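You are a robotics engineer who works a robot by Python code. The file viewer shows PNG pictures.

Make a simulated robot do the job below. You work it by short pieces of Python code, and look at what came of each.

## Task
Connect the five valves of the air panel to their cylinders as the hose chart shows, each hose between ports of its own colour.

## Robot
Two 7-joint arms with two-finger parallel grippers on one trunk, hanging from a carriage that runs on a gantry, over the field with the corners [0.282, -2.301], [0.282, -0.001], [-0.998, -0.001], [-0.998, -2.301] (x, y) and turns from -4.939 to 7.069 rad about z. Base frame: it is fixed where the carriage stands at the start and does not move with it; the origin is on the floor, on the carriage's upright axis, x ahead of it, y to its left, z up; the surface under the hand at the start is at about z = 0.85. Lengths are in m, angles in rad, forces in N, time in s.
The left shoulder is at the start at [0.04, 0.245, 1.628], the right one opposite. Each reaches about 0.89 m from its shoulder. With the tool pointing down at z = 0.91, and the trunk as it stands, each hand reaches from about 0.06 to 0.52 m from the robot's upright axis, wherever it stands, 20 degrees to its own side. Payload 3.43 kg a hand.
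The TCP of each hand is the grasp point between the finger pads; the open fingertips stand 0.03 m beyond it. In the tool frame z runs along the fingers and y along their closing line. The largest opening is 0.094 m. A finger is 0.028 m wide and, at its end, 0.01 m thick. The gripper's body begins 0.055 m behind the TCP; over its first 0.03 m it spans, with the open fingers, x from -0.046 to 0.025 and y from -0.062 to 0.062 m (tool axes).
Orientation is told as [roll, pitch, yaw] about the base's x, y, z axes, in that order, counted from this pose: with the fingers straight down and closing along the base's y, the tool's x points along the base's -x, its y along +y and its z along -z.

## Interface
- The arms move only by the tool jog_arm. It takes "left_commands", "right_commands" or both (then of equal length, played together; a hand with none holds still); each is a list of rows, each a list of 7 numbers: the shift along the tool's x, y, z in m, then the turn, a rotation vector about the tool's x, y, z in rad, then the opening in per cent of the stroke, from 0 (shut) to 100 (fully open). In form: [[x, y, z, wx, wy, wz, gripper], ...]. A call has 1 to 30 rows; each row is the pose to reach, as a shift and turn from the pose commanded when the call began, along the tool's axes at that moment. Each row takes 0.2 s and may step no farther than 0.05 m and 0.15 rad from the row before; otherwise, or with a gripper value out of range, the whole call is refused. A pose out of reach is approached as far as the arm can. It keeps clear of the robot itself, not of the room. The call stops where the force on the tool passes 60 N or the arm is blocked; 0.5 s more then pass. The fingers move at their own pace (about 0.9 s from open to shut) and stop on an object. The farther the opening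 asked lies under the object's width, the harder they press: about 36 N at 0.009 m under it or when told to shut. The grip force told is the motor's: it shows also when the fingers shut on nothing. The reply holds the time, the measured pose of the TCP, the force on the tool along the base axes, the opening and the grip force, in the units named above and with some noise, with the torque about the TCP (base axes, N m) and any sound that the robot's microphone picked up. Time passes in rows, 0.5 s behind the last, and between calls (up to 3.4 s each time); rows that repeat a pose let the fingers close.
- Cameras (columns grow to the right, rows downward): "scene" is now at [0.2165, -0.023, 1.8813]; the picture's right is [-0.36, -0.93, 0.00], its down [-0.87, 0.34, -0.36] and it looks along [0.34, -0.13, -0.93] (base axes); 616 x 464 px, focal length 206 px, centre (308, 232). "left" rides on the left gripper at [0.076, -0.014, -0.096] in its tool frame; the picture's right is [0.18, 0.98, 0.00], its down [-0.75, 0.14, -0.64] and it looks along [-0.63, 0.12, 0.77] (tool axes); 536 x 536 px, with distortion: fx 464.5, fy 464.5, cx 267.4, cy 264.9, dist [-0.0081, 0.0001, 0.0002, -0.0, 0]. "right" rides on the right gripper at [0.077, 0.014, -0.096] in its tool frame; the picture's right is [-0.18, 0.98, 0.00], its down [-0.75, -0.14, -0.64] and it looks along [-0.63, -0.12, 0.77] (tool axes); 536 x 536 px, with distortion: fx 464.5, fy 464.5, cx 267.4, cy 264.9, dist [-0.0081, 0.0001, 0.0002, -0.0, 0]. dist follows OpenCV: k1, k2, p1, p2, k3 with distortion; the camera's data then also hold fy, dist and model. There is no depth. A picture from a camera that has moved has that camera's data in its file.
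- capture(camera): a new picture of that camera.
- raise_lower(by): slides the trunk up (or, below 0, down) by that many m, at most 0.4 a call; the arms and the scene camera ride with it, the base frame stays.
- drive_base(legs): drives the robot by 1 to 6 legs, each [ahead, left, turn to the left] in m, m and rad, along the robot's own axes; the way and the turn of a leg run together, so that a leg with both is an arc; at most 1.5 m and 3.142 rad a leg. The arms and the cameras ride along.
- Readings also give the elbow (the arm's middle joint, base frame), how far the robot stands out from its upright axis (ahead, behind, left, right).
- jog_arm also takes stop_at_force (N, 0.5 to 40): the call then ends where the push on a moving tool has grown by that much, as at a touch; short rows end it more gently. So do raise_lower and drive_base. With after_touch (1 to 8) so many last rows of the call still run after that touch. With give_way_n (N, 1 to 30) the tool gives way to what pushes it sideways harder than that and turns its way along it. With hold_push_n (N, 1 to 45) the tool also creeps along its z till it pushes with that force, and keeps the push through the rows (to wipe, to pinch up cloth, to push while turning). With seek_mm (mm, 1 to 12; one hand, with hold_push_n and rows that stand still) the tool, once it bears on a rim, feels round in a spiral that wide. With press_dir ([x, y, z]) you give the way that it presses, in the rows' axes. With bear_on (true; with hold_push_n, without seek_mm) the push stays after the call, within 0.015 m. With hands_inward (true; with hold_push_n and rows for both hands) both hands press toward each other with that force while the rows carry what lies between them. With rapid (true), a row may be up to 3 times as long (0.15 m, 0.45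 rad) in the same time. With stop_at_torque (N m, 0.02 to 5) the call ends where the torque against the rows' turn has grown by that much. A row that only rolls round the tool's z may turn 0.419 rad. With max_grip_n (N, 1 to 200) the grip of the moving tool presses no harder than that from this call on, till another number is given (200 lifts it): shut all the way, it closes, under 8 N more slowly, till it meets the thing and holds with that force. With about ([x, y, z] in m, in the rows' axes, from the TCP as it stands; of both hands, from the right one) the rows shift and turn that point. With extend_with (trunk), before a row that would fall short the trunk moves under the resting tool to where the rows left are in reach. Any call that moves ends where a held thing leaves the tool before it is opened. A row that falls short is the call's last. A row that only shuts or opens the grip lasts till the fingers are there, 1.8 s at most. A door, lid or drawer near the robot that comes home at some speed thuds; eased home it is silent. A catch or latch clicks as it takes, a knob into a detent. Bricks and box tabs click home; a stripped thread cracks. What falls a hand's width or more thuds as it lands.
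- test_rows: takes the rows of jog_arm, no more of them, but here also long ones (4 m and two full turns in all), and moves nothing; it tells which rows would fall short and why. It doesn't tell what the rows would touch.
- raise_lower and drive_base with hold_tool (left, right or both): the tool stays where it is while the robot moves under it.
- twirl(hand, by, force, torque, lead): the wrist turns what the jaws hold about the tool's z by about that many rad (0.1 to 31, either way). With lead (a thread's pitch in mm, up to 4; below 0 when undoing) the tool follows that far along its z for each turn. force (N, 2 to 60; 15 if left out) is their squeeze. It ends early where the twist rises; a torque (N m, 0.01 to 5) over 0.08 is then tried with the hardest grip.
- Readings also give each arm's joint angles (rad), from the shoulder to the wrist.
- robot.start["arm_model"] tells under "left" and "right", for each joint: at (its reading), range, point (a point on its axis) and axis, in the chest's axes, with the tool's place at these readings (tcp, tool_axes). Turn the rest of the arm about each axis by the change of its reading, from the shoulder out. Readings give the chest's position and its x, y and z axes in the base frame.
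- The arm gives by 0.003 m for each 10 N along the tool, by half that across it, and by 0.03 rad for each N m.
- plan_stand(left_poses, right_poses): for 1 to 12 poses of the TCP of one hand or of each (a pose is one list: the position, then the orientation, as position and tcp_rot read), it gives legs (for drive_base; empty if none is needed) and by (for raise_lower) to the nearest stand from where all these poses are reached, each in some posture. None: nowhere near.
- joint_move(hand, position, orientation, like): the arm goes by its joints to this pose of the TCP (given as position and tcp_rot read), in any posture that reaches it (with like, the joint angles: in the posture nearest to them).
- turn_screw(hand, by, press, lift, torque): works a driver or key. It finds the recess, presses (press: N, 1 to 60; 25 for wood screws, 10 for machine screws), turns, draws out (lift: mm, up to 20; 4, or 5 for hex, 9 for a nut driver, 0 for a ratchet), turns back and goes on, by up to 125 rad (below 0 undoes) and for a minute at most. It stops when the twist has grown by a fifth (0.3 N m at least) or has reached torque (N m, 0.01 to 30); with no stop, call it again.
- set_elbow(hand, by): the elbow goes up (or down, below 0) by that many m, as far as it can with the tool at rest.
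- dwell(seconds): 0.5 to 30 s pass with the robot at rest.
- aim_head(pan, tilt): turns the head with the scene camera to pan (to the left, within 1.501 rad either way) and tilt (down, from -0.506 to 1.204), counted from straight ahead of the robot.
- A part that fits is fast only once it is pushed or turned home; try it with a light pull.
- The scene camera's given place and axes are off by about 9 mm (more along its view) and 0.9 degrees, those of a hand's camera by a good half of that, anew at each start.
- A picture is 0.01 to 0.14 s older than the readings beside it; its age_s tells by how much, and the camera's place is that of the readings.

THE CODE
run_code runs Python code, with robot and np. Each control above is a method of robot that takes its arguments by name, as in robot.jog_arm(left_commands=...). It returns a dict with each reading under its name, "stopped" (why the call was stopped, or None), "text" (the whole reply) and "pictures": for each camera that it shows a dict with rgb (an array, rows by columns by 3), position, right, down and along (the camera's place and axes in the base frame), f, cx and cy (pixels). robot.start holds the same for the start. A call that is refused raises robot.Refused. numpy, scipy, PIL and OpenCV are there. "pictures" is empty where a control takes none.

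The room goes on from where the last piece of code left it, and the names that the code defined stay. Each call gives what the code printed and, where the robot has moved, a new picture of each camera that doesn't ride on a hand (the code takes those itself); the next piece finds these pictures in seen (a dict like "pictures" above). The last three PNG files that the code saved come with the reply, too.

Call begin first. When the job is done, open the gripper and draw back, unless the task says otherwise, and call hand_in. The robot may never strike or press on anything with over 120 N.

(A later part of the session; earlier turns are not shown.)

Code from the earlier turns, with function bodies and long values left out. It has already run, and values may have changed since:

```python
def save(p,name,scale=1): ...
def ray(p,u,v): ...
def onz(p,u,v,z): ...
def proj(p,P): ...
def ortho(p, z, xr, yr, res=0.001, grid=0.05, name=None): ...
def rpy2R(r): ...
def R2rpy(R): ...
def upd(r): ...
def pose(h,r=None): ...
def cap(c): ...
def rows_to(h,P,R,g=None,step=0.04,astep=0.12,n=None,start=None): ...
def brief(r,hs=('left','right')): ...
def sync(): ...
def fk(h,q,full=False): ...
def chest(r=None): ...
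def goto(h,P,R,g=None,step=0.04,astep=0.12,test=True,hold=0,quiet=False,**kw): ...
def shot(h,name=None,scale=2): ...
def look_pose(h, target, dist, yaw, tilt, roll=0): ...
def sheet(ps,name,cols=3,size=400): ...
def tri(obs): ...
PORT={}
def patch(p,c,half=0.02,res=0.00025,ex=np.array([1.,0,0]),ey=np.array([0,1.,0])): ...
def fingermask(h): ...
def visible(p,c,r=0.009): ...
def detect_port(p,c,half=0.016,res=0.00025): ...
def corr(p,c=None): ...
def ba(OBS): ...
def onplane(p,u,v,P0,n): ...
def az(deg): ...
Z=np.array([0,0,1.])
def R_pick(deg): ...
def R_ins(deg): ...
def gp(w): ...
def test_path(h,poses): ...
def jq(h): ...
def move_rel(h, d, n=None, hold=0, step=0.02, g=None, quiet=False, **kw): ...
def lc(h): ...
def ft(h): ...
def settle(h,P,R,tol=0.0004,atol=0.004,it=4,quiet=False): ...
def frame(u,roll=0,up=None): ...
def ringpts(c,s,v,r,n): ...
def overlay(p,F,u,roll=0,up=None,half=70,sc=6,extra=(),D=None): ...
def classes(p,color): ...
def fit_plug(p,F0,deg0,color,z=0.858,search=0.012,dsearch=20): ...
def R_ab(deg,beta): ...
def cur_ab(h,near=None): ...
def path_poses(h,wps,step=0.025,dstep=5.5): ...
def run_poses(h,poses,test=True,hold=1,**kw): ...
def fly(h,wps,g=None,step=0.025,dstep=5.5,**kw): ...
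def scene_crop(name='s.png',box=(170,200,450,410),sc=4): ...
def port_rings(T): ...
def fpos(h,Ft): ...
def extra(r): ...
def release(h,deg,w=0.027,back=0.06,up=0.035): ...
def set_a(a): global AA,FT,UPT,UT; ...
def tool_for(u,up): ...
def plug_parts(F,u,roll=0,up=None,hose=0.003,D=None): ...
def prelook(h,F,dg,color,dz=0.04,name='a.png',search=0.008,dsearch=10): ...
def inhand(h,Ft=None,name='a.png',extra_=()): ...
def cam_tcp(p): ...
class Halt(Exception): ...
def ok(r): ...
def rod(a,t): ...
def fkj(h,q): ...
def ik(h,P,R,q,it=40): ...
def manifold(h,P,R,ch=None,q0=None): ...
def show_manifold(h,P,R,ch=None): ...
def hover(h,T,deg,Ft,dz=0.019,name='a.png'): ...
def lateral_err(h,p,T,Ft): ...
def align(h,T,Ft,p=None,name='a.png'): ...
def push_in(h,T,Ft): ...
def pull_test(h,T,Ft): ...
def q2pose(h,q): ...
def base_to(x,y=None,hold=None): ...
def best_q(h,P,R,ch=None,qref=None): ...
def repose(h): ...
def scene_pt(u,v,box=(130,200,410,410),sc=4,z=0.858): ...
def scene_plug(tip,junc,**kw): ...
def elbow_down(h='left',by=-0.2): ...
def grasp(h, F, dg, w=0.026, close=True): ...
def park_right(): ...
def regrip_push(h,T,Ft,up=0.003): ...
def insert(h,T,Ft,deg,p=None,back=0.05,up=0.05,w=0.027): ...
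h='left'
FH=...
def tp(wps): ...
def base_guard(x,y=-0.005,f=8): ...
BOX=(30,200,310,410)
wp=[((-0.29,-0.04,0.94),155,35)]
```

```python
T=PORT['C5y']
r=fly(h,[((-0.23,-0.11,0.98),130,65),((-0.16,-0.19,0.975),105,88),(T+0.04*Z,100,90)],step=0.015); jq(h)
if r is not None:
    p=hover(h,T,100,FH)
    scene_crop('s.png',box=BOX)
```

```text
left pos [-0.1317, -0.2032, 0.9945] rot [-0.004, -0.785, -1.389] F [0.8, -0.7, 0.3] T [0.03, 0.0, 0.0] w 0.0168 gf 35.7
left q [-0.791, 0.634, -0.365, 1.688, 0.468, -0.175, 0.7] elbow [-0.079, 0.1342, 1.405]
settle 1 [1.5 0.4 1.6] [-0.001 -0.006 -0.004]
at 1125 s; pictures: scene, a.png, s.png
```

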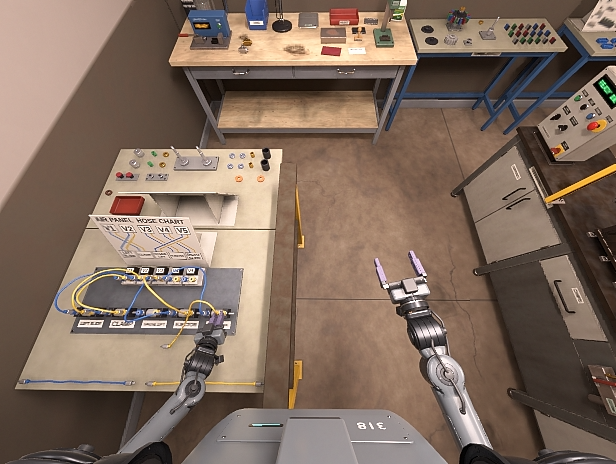

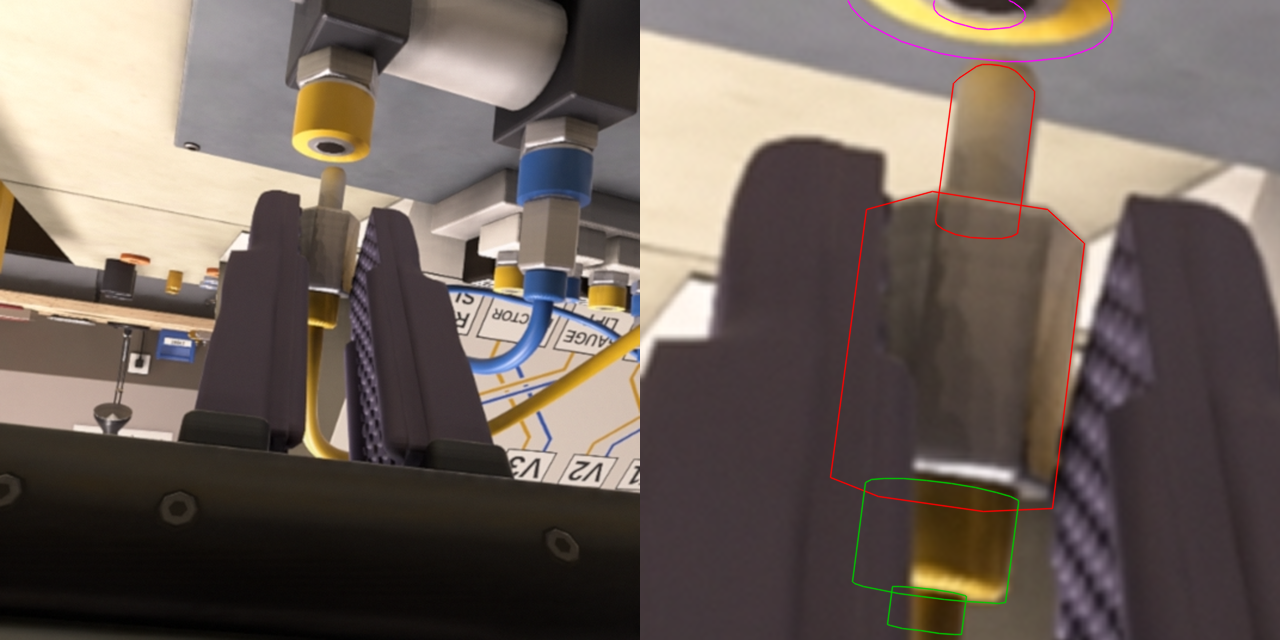

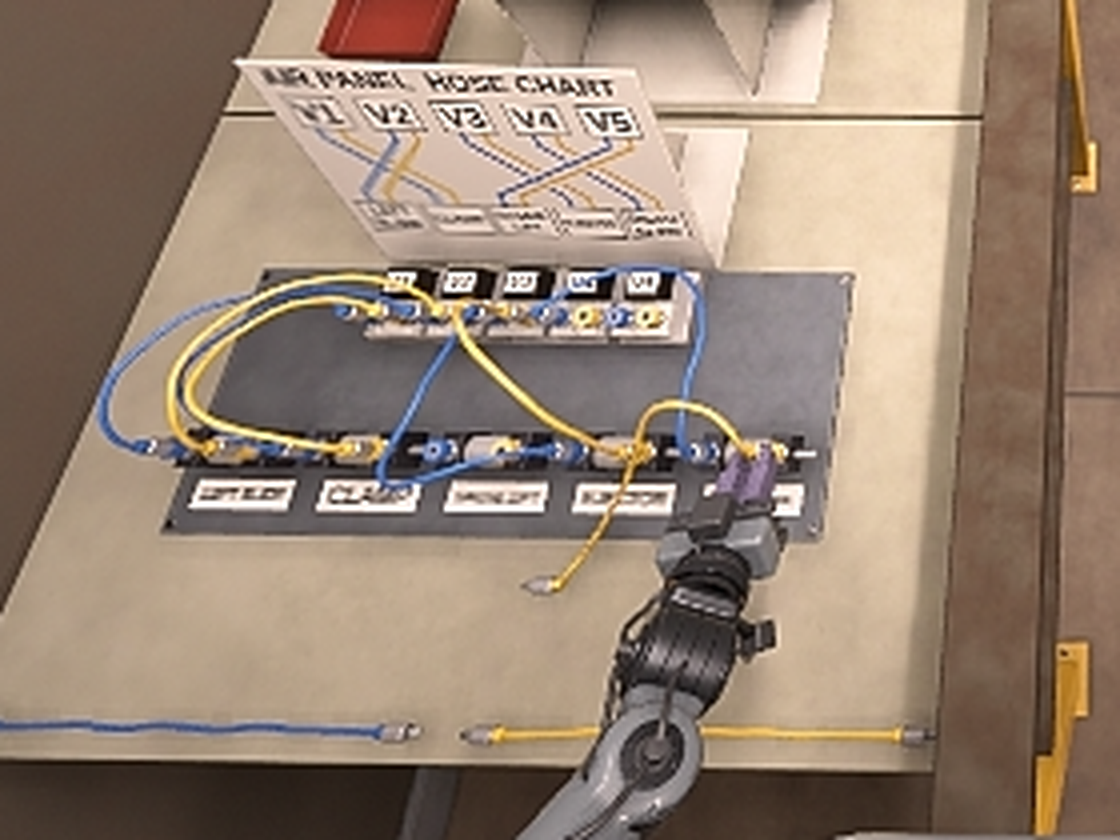

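```python
insert(h,T,FH,100,p,back=0.05,up=0.05)
scene_crop('s.png',box=BOX)
```

```text
lat vis -1.4 (score 84, px off [ 2.4 -3.5]) pic -2.1 tcp -1.8 | depth pic 0.3 tcp 0.0 | z 20.7
lat vis -0.0 (score 83, px off [2.5 2.9]) pic -1.0 tcp 0.1 | depth pic 0.1 tcp -0.8 | z 20.3
first stop [-0.7 -0.6  7.8] [0.0, 0.4, 0.9]
   [-0.6 -0.5  7.9] [-1.2, 1.1, 3.7] [-0.06, 0.05, -0.06]
   [-0.6 -0.5  7.5] [-1.1, 3.0, 8.6] [-0.14, 0.05, -0.05]
   [-0.5 -1.1  9.3] [-2.5, 1.7, 10.9] [-0.21, 0.01, -0.02]
   [ 0.6 -0.9  8.1] [-1.3, 2.4, 14.0] [-0.25, 0.02, -0.03]
   [ 0.8 -1.4  7.8] [-0.6, 2.2, 15.9] [-0.33, -0.02, 0.01]
   [ 0.9 -3.   6.7] [-1.6, 1.5, 17.2] [-0.41, 0.01, -0.04]
   [ 1.7 -1.3  6.1] [-2.8, 0.4, 17.7] [-0.48, 0.04, -0.01]
   [-0.5 -2.6  4.3] [-2.5, 0.6, 17.4] [-0.45, 0.02, -0.03]
   [ 0.7 -2.7  3.4] [-2.1, -0.6, 19.3] [-0.43, 0.01, -0.07]
   [ 1.1 -3.2  2.7] [-1.9, 2.4, 19.9] [-0.47, 0.01, -0.03]
   [ 0.8 -3.6  2.5] [-2.6, 2.4, 23.4] [-0.44, 0.0, -0.04]
   [ 0.7 -3.6  2.6] [-2.9, 1.6, 26.4] [-0.48, -0.03, -0.01]
snap False
held False
Traceback (most recent call last):
  File "code151", line 1, in <module>
    insert(h,T,FH,100,p,back=0.05,up=0.05)
    ~~~~~~^^^^^^^^^^^^^^^^^^^^^^^^^^^^^^^^
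  File "code86", line 9, in insert
    if not held: raise Halt('not seated')
                 ^^^^^^^^^^^^^^^^^^^^^^^^
Halt: not seated
at 1138 s; pictures: scene, a.png
```

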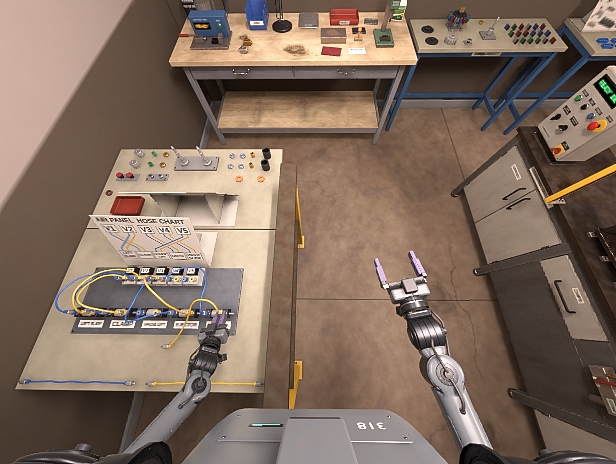

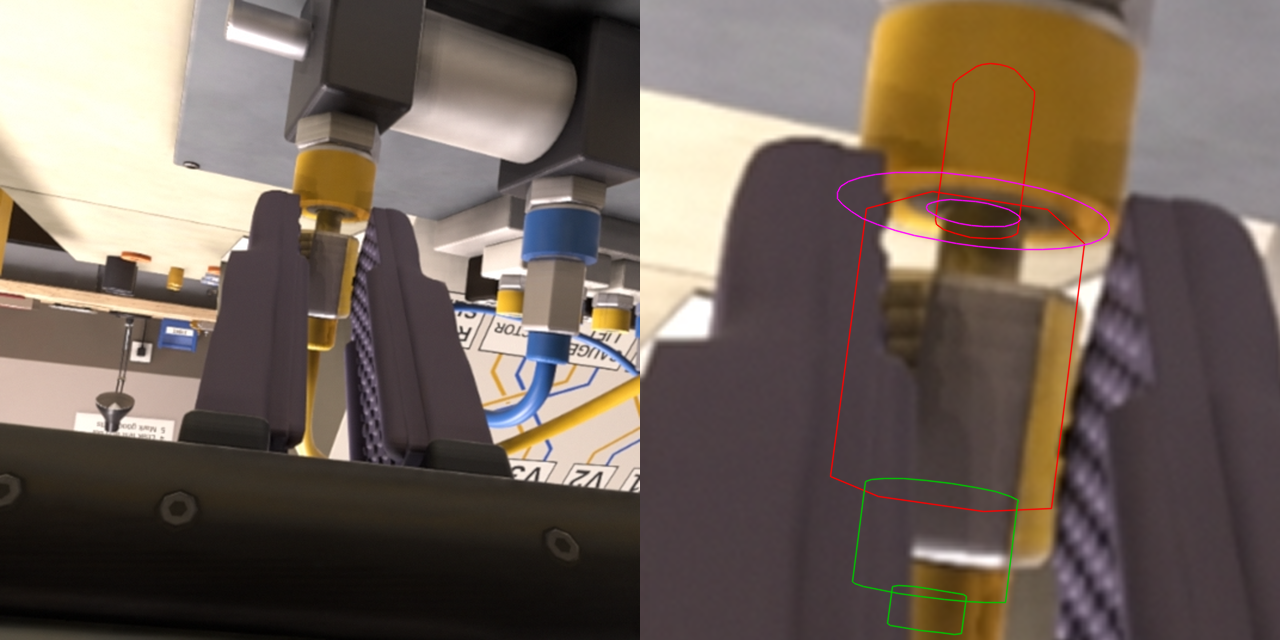

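```python
sn=regrip_push(h,T,FH,up=0.003); print('snap',sn)
inhand(h,FH,'a.png',port_rings(T))
```

```text
left pos [-0.1331, -0.206, 0.9561] rot [0.007, -0.798, -1.404] F [-0.7, -1.4, 2.3] T [-0.25, 0.03, 0.01] w 0.0168 gf 36.0
left pos [-0.1329, -0.2035, 0.9566] rot [0.006, -0.786, -1.404] F [-0.7, 0.1, 1.2] T [-0.03, 0.03, 0.0] w 0.0171 gf 35.9
   [ 0.8 -0.5  2.7] [-0.2, 0.9, 2.7] [-0.02, -0.01, 0.0]
   [ 0.8 -0.6  2.5] [-1.3, 2.5, 7.9] [-0.16, 0.0, 0.0]
   [ 0.4 -0.1 -0.3] [-1.8, 2.7, 12.0] [-0.23, 0.02, -0.01]
   [0.2 0.2 0.1] [-1.5, 2.6, 13.4] [-0.22, -0.03, -0.01]
   [ 0.1 -0.6  0.1] [-2.3, 3.6, 15.7] [-0.29, -0.05, -0.04]
   [-0.  -0.5 -0.1] [-1.1, 4.1, 16.9] [-0.27, -0.03, -0.06]
   [-0.  -1.  -1.8] [-1.9, 5.1, 19.9] [-0.27, -0.07, -0.01]
   [ 0.  -1.  -1.8] [-2.3, 5.1, 22.6] [-0.3, -0.08, -0.01]
   [-0.  -0.9 -1.9] [-2.6, 6.1, 26.2] [-0.31, -0.1, 0.01]
snap False
at 1148 s; pictures: scene, a.png
```

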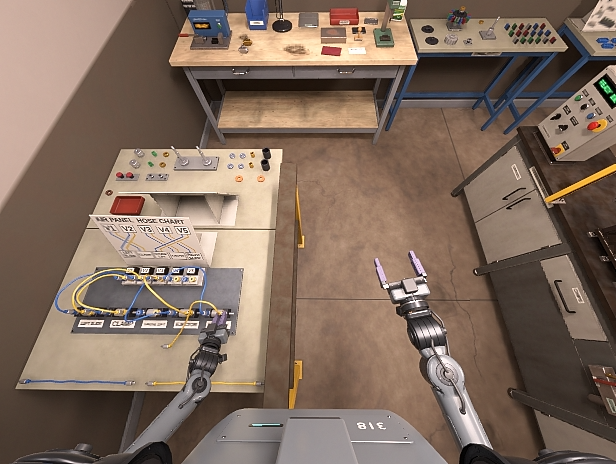

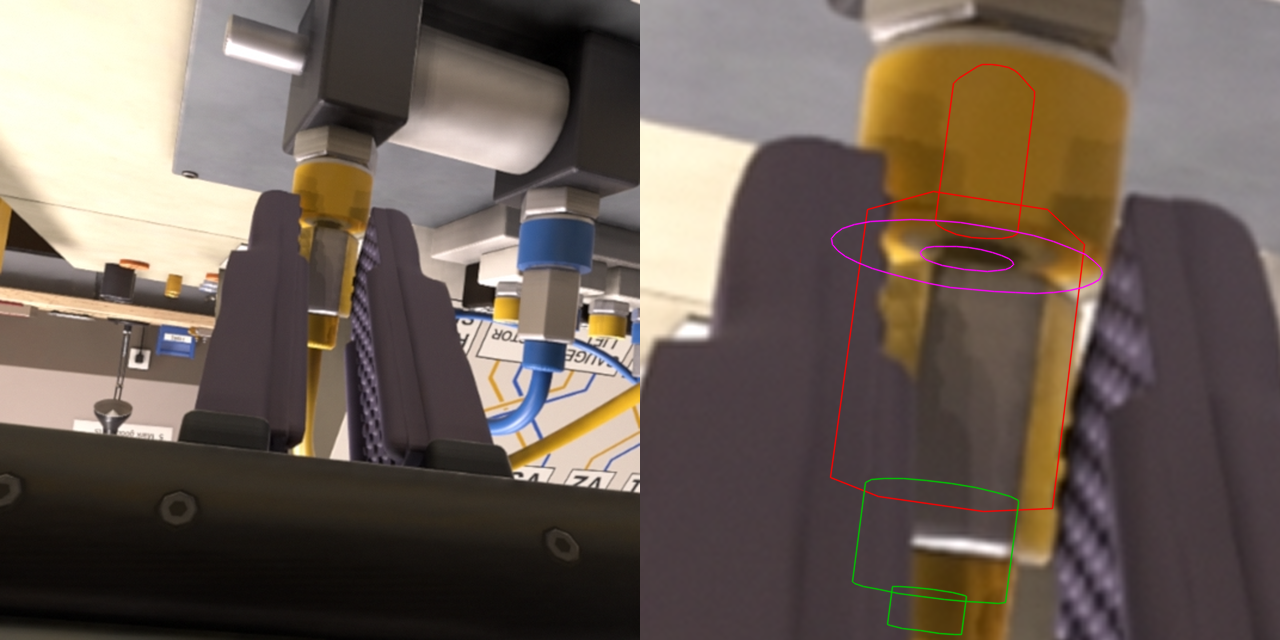

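```python
sn=regrip_push(h,T,FH,up=0.005); print('snap',sn)
inhand(h,FH,'a.png',port_rings(T))
```

```text
left pos [-0.1339, -0.2037, 0.9518] rot [0.008, -0.79, -1.402] F [-0.7, 0.9, 4.6] T [-0.12, -0.03, 0.05] w 0.0171 gf 35.5
left pos [-0.1327, -0.2033, 0.9548] rot [0.011, -0.785, -1.405] F [0.8, 0.3, 0.3] T [-0.04, 0.01, 0.02] w 0.017 gf 35.9
   [ 1.2 -0.3  0.9] [-0.7, 1.5, 6.3] [-0.09, 0.01, -0.03]
   [ 1.1 -0.3  0.9] [-0.6, 1.4, 9.5] [-0.12, -0.01, -0.01]
   [ 1.1 -0.2  0.7] [-1.3, 2.3, 12.0] [-0.16, 0.02, -0.04]
  > heard: snap
   [ 0.7 -0.6 -1.2] [-0.8, 1.9, 11.7] [-0.19, 0.01, 0.01]
   [ 0.7 -0.6 -1.6] [-1.4, 3.3, 14.2] [-0.25, -0.05, -0.05]
   [ 0.6  0.9 -0.7] [-0.7, 2.9, 17.0] [-0.28, 0.0, -0.03]
snap True
at 1157 s; pictures: scene, a.png
```

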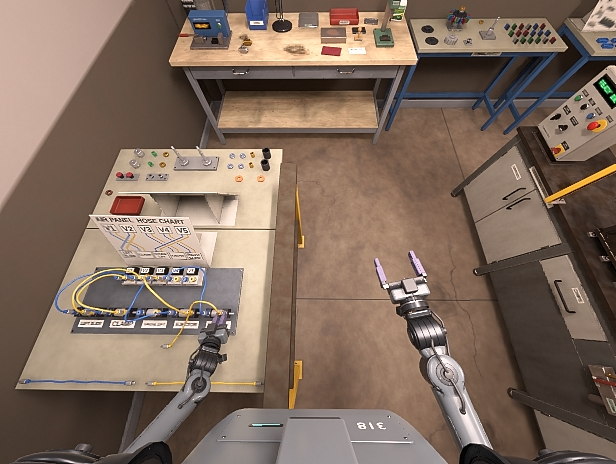

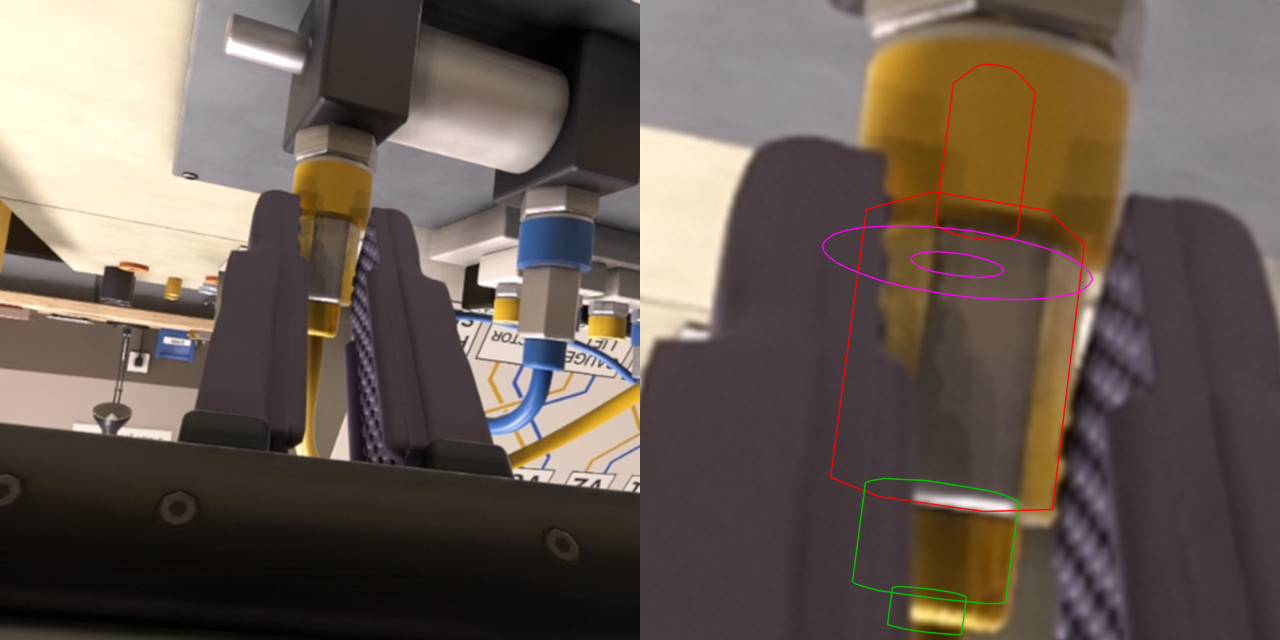

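```python
held=pull_test(h,T,FH); print(held)
if held:
    ok(release(h,100,back=0.05,up=0.05)); shot(h,'b.png',1.3)
    scene_crop('s.png',box=BOX)
    Fb,db=scene_plug((521,586),(551,585),box=BOX)
```

```text
pull -5.1 [ 1.  -0.6 -0.4]
eased [0.9, 0.6, -2.4]
True
left pos [-0.1416, -0.1547, 1.006] rot [0.009, -0.788, -1.403] F [0.0, 0.6, 0.5] T [0.01, 0.01, 0.03] w 0.0268 gf 0.1
scene plug [ 0.138 -0.09   0.858] 2
at 1166 s; pictures: scene, b.png, s.png
```

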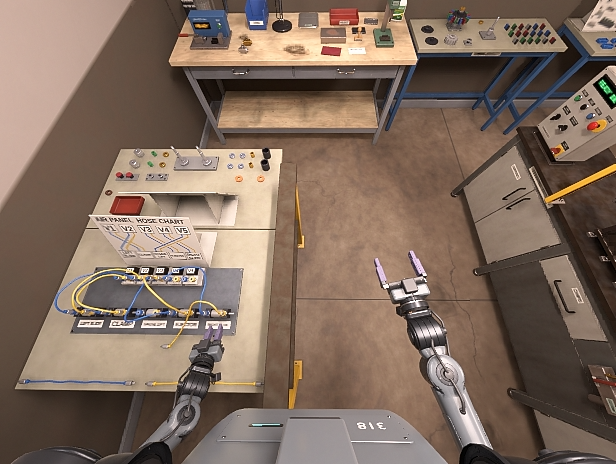

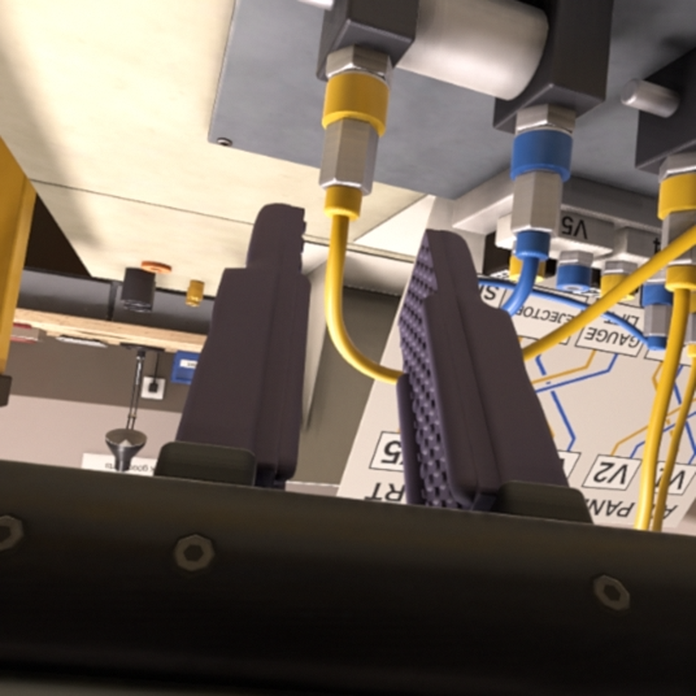

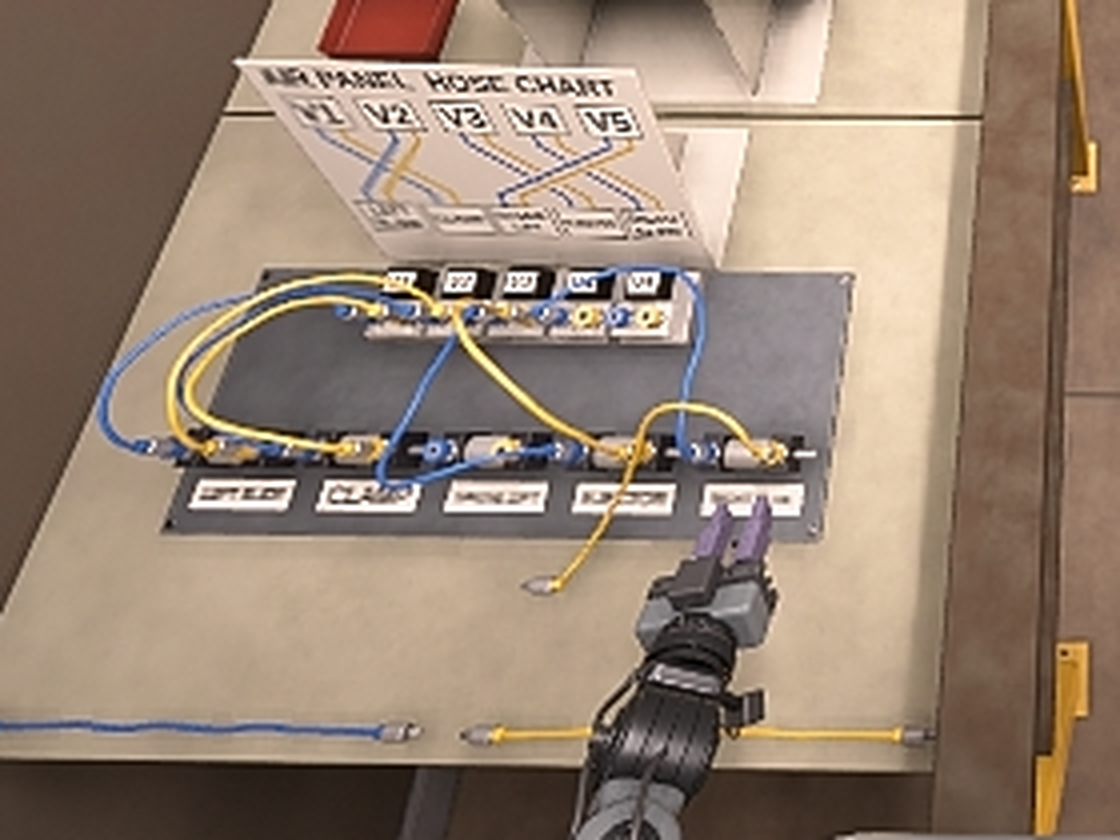

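```python
r=fly(h,[((-0.12,-0.08,1.02),85,65),((-0.03,-0.05,1.02),45,40)],g=40); elbow_down()
base_to(-0.44,-0.005)
r=fly(h,[((0.12,-0.08,0.95),5,15)],g=60); jq(h)
if r is not None:
    F,dg=prelook(h,Fb,2,'y',dz=0.05,search=0.012,dsearch=20)
```

```text
left pos [-0.0371, -0.0548, 1.0572] rot [-0.002, 0.091, -2.357] F [-0.5, 0.1, 0.5] T [0.02, -0.01, -0.01] w 0.038 gf 0.1
left q [-0.927, 1.539, -0.511, 1.983, -0.222, -0.485, 0.843] elbow [0.0738, -0.0342, 1.5848]
base [-0.4439, -0.0047, -1.562] None
left pos [0.0991, -0.082, 0.9807] rot [0.001, 0.52, -3.055] F [-0.4, -0.1, -0.3] T [0.03, 0.0, -0.02] w 0.057 gf 0.1
left q [-0.468, 1.173, -0.806, 1.646, -0.197, -0.942, -0.138] elbow [0.1075, 0.0108, 1.4756]
left pos [0.1089, -0.0913, 0.9307] rot [-0.005, 0.786, -3.111] F [0.4, -0.1, 0.3] T [0.0, 0.01, 0.02] w 0.0611 gf 0.0
fit [ 0.132 -0.092  0.858] 3.4 -5.4
left q [-0.227, 0.944, -1.098, 1.344, 0.136, -1.147, -0.417] elbow [0.0621, -0.0041, 1.4061]
at 1174 s; pictures: scene, a.png
```

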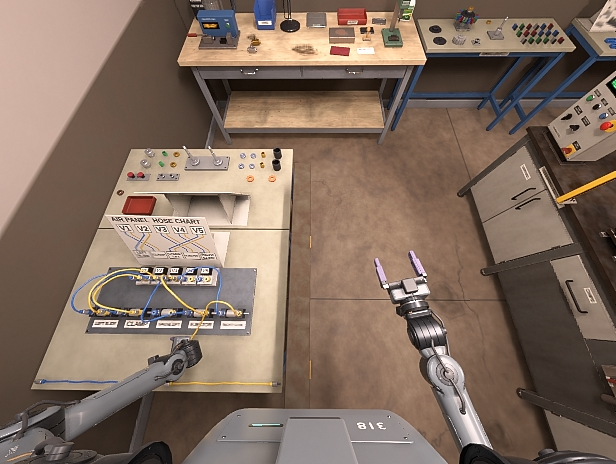

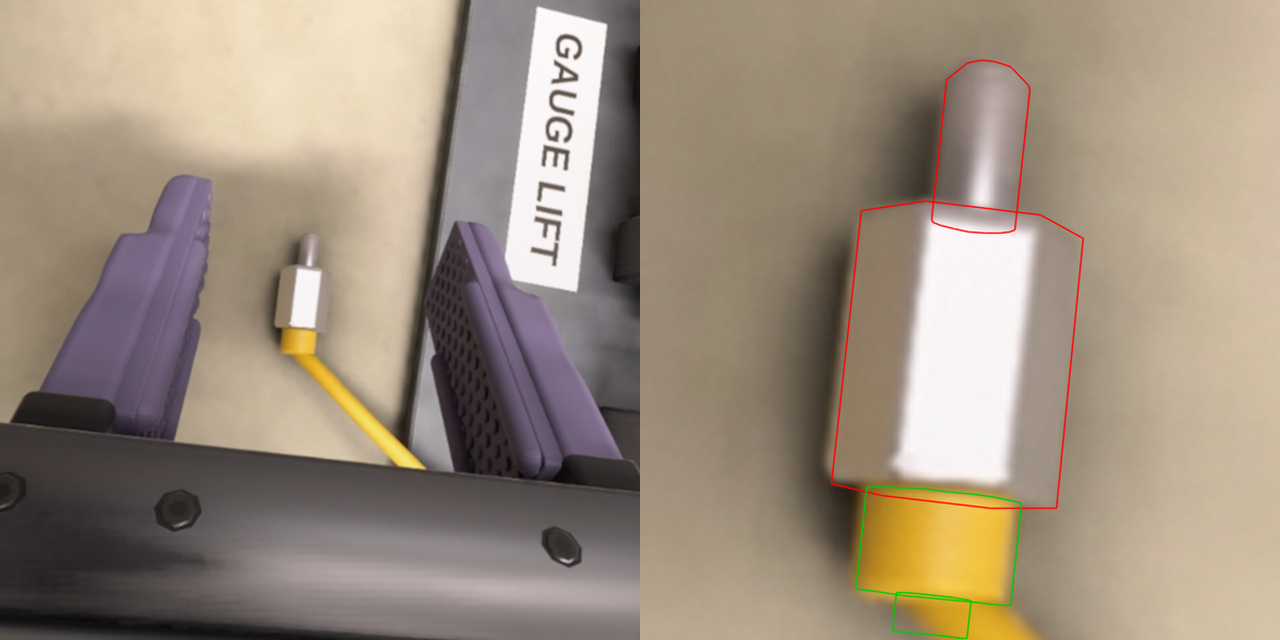

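```python
r=grasp(h,F,dg,0.028)
if r is not None:
    r=fly(h,[((F[0]-0.003,F[1],0.90),dg,0),((0.11,-0.09,1.0),15,15)]); jq(h)
    inhand(h,FH,'a.png')
    BOX=(50,200,330,410)
    scene_crop('s.png',box=BOX)
```

```text
lc [ 0.114  -0.0917  0.8502] err [-0.2  0.9 -1. ] None
left pos [0.1027, -0.0923, 0.8814] rot [0.008, 0.785, -3.078] F [-1.3, -0.4, 0.4] T [-0.03, -0.02, 0.01] w 0.0167 gf 36.1
left pos [0.0883, -0.0967, 1.0334] rot [0.001, 0.522, -2.882] F [0.3, 1.1, 0.1] T [-0.01, -0.03, 0.01] w 0.0167 gf 35.8
left q [-0.813, 1.065, -0.178, 1.822, -0.586, -1.075, 0.019] elbow [0.0941, 0.0628, 1.4829]
at 1181 s; pictures: scene, a.png, s.png
```

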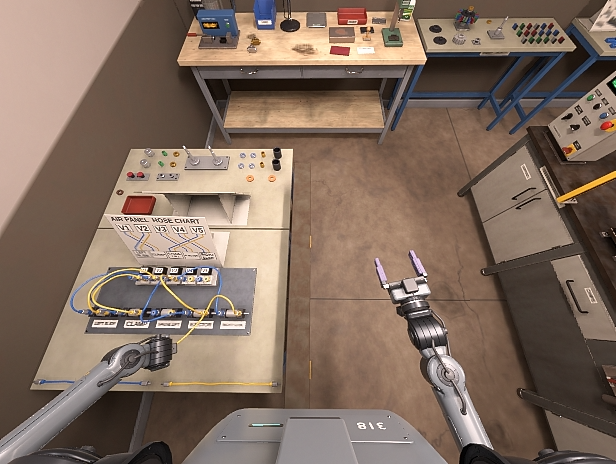

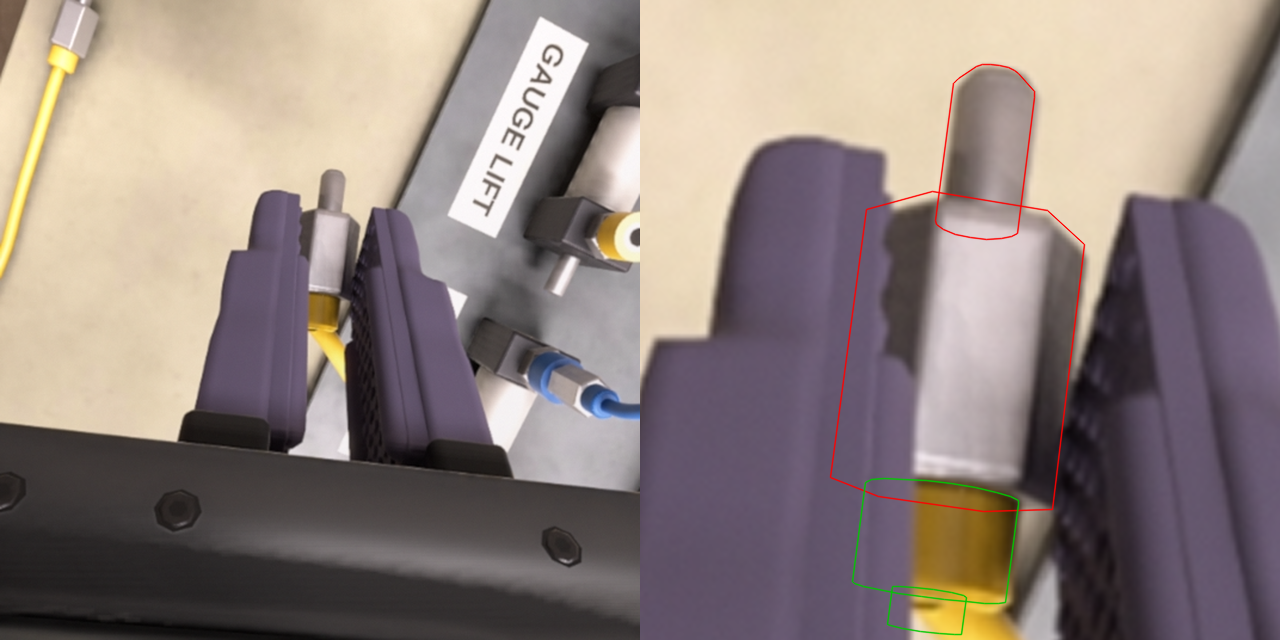

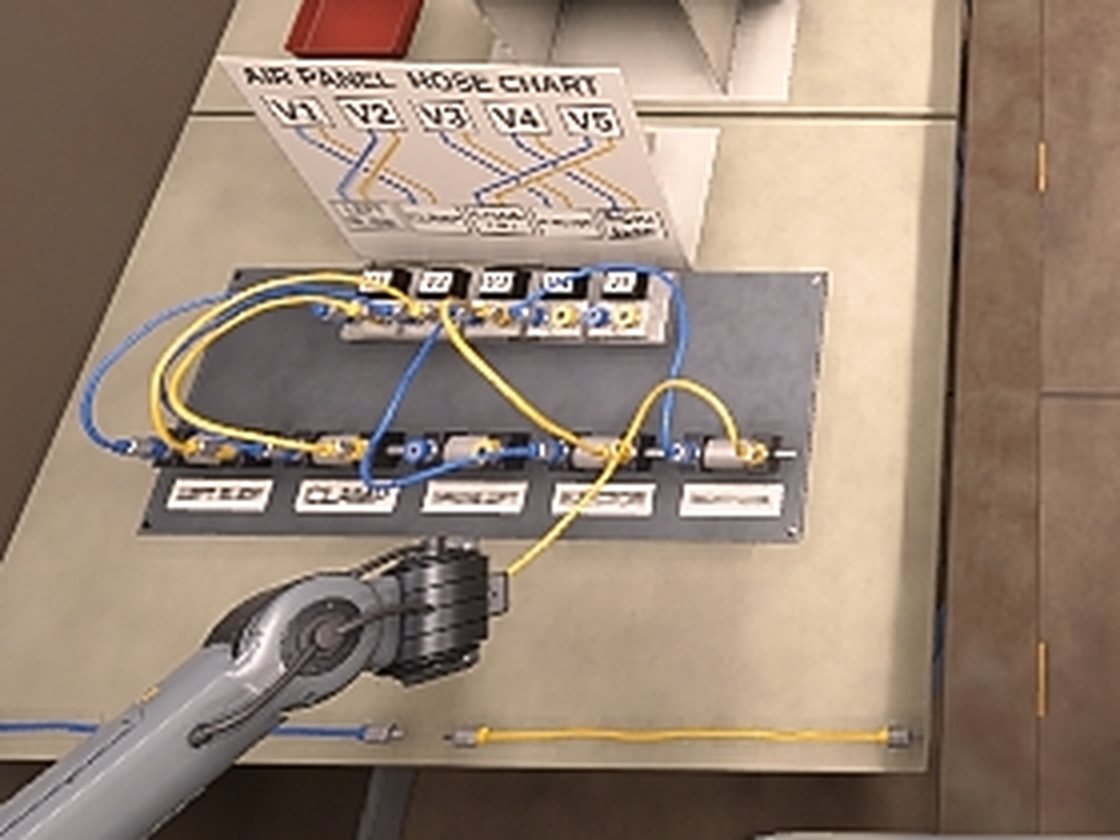

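```python
T=PORT['V4y']
elbow_down()
wpA=[((0.06,-0.12,1.15),45,35),((0.02,-0.24,1.20),100,55),((0.06,-0.33,1.17),160,45),((0.10,-0.345,1.13),195,40)]
wpB=[((0.11,-0.345,1.04),195,70),(T+0.05*Z,195,90)]
tp(wpA+wpB)
tp([((0.08,-0.12,1.15),45,45),((0.04,-0.24,1.19),100,65),((0.08,-0.33,1.17),150,60),((0.12,-0.345,1.13),195,45)]+wpB)
```

```text
left q [-0.637, -0.04, 0.45, 1.815, 0.625, -1.059, -2.274] elbow [-0.1993, 0.1386, 1.3325]
47 left hand would fall short: row 21, 22, 23, 24, 25, 26, 27 (row 21: joint 5, 7 at its end (1 is at the shoulder); short by 0.016 m and 0.175 rad; another posture of the arm reaches the last pose; with extend_with the robot looks for a place from which the rows
47 every row is in reach
at 1184 s; pictures: scene
```

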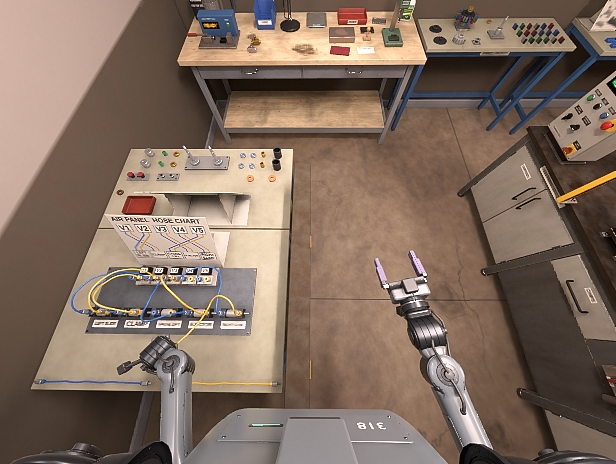

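```python
r=fly(h,[((0.08,-0.12,1.15),45,45),((0.04,-0.24,1.19),100,65)],stop_at_force=5); jq(h)
shot(h,'a.png',1.2)
if r is not None:
    r=fly(h,[((0.08,-0.33,1.17),150,60)],stop_at_force=5); jq(h)
    shot(h,'b.png',1.2)
scene_crop('s.png',box=BOX)
```

```text
left pos [0.0382, -0.2303, 1.226] rot [-0.007, -0.353, -1.393] F [-0.2, -1.3, -0.8] T [0.04, -0.01, -0.01] w 0.0167 gf 36.2
left q [-0.185, -0.201, 0.803, 2.293, 0.904, -1.843, -1.508] elbow [-0.2447, 0.0003, 1.2889]
left pos [0.0755, -0.3258, 1.2074] rot [0.001, -0.265, -0.521] F [-0.5, -0.1, -0.3] T [-0.01, 0.02, 0.0] w 0.0167 gf 36.1
left q [-0.22, 0.318, 0.305, 2.0, 0.972, -1.777, -0.12] elbow [-0.0807, -0.0007, 1.3057]
at 1200 s; pictures: scene, a.png, b.png, s.png
```

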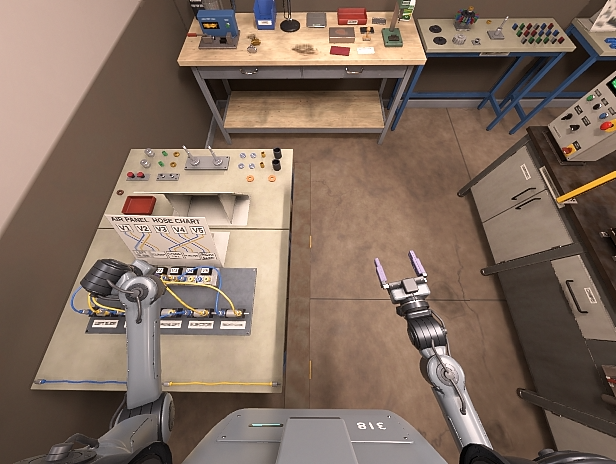

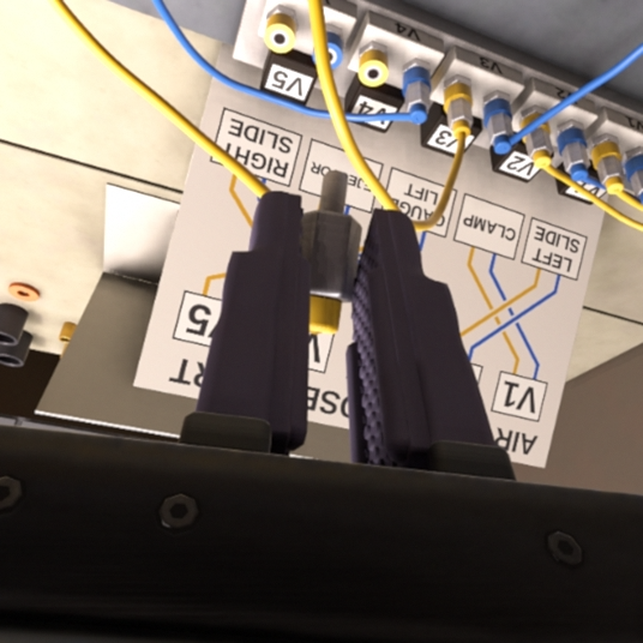

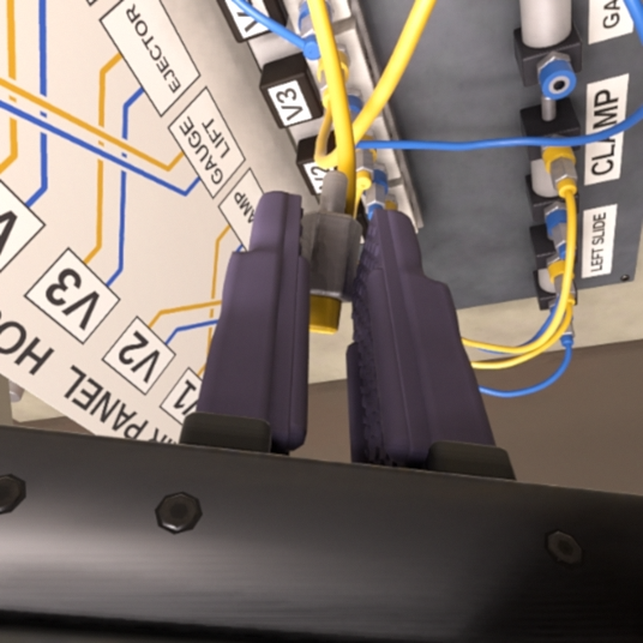

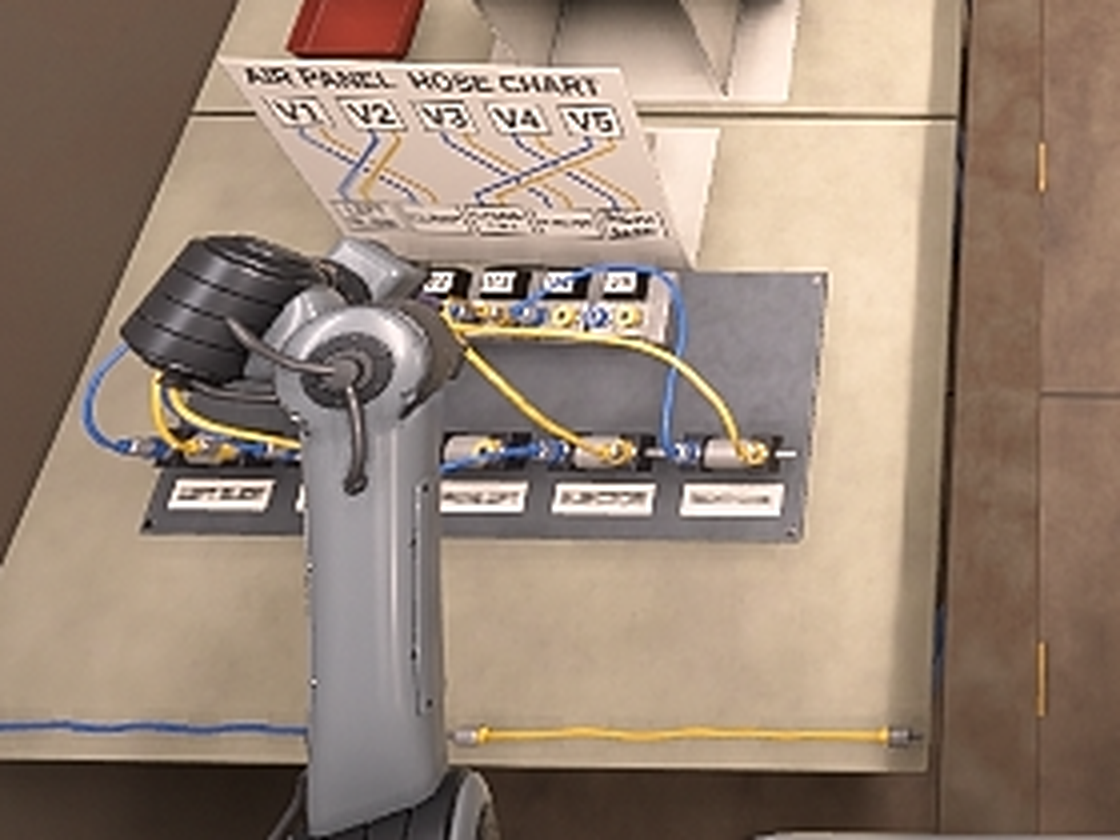

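```python
r=fly(h,[((0.11,-0.34,1.13),195,45)],stop_at_force=4); jq(h)
shot(h,'a.png',1.2)
if r is not None:
    r=fly(h,[((0.105,-0.345,1.02),197,70)],stop_at_force=4); jq(h)
    shot(h,'b.png',1.2)
scene_crop('s.png',box=BOX)
```

```text
left pos [0.113, -0.3377, 1.1688] rot [0.001, -0.002, 0.256] F [0.0, 1.1, -0.3] T [-0.01, -0.03, 0.0] w 0.0167 gf 35.9
left q [0.0, 0.361, 0.382, 1.618, 1.073, -1.951, 0.37] elbow [-0.0674, -0.0714, 1.3079]
left pos [0.094, -0.3505, 1.0531] rot [0.001, -0.437, 0.298] F [0.6, -0.1, 0.5] T [-0.01, 0.03, 0.0] w 0.0167 gf 36.3
left q [0.045, 0.216, 0.148, 1.326, 1.126, -1.319, 0.586] elbow [-0.1156, -0.0855, 1.2917]
at 1209 s; pictures: scene, a.png, b.png, s.png
```

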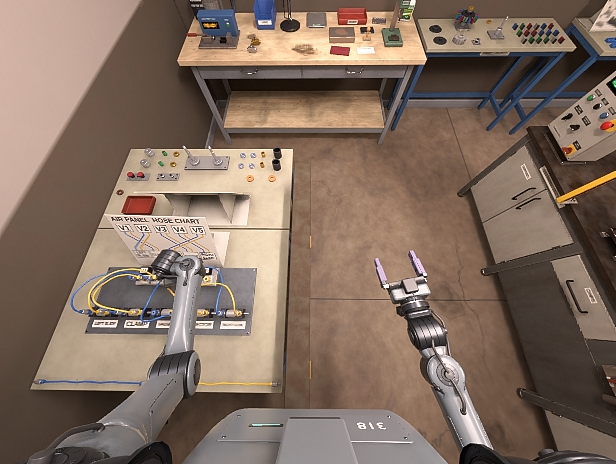

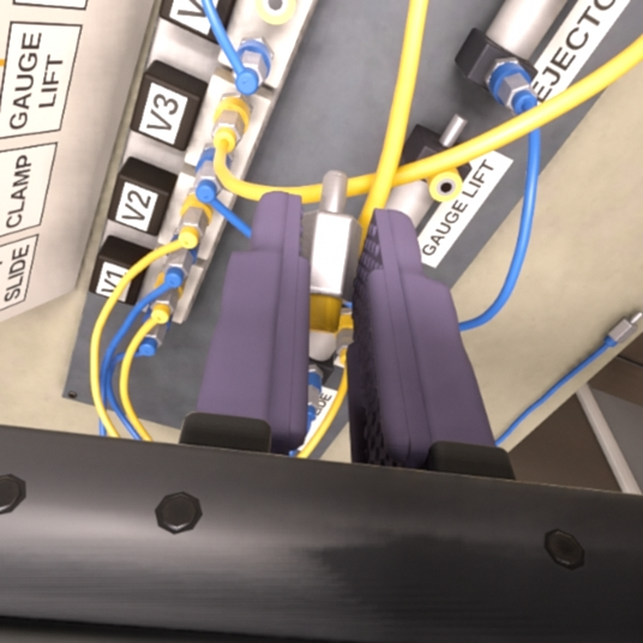

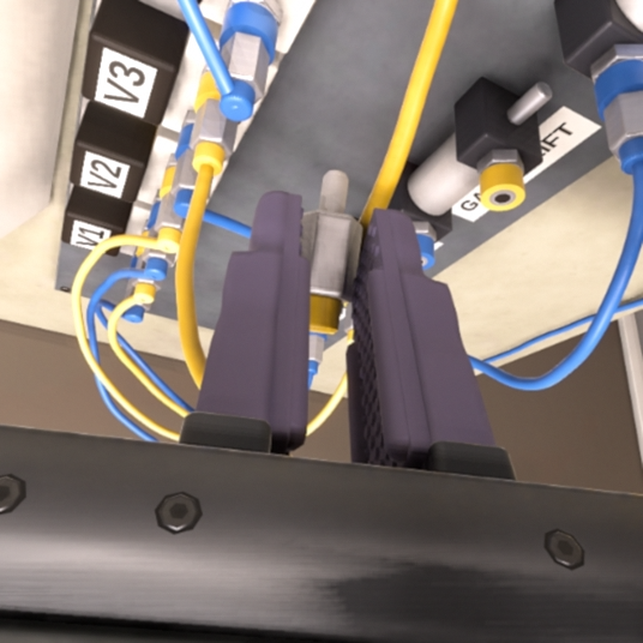

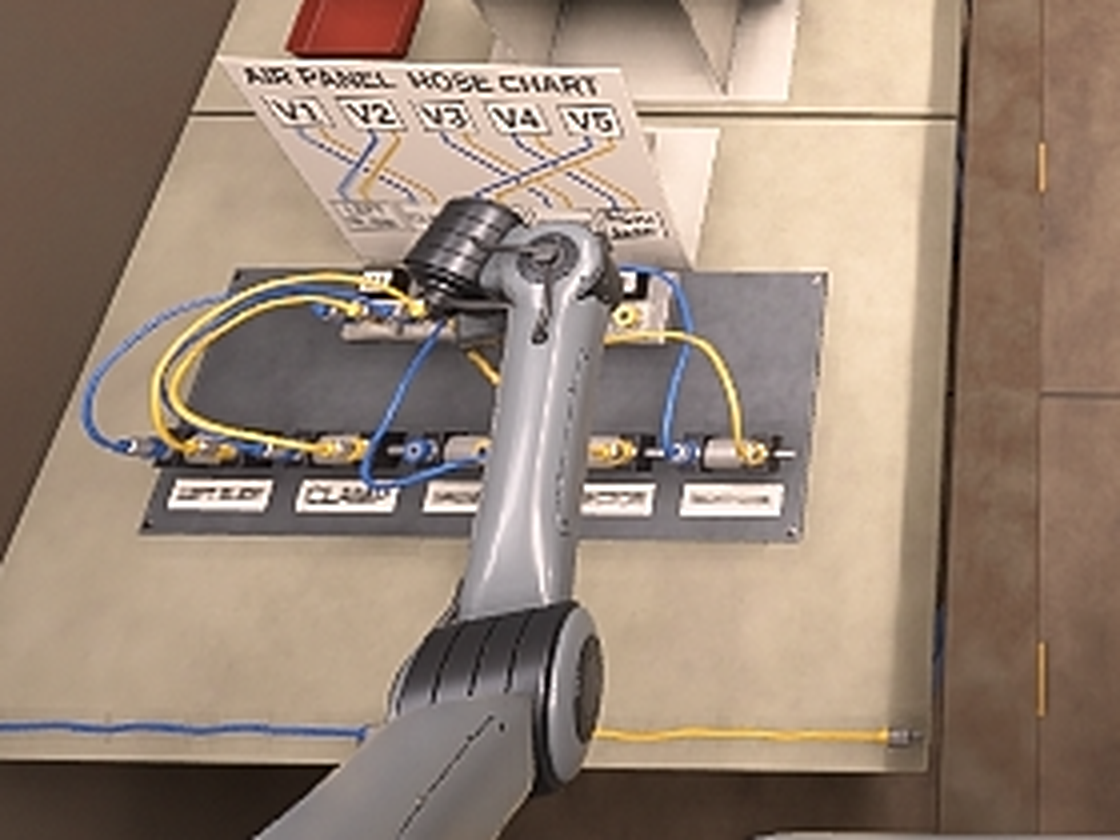

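```python
r=fly(h,[((0.108,-0.345,0.975),196,88),(T+0.04*Z,195,90)],stop_at_force=4); jq(h)
if r is not None:
    p=hover(h,T+np.array([0,0.0012,0]),195,FH); jq(h)
scene_crop('s.png',box=BOX)
```

```text
left pos [0.0824, -0.3754, 0.9963] rot [-0.001, -0.785, 0.26] F [-0.1, -0.7, -0.5] T [-0.02, -0.01, -0.01] w 0.0167 gf 36.2
left q [0.251, 0.161, -0.07, 0.782, 1.134, -0.92, 0.86] elbow [-0.1463, -0.1535, 1.3028]
settle 1 [ 2.2 -0.4  0.3] [-0.004  0.     0.005]
left q [0.307, 0.15, -0.04, 0.632, 1.033, -0.85, 0.974] elbow [-0.1451, -0.1747, 1.3112]
at 1215 s; pictures: scene, a.png, s.png
```

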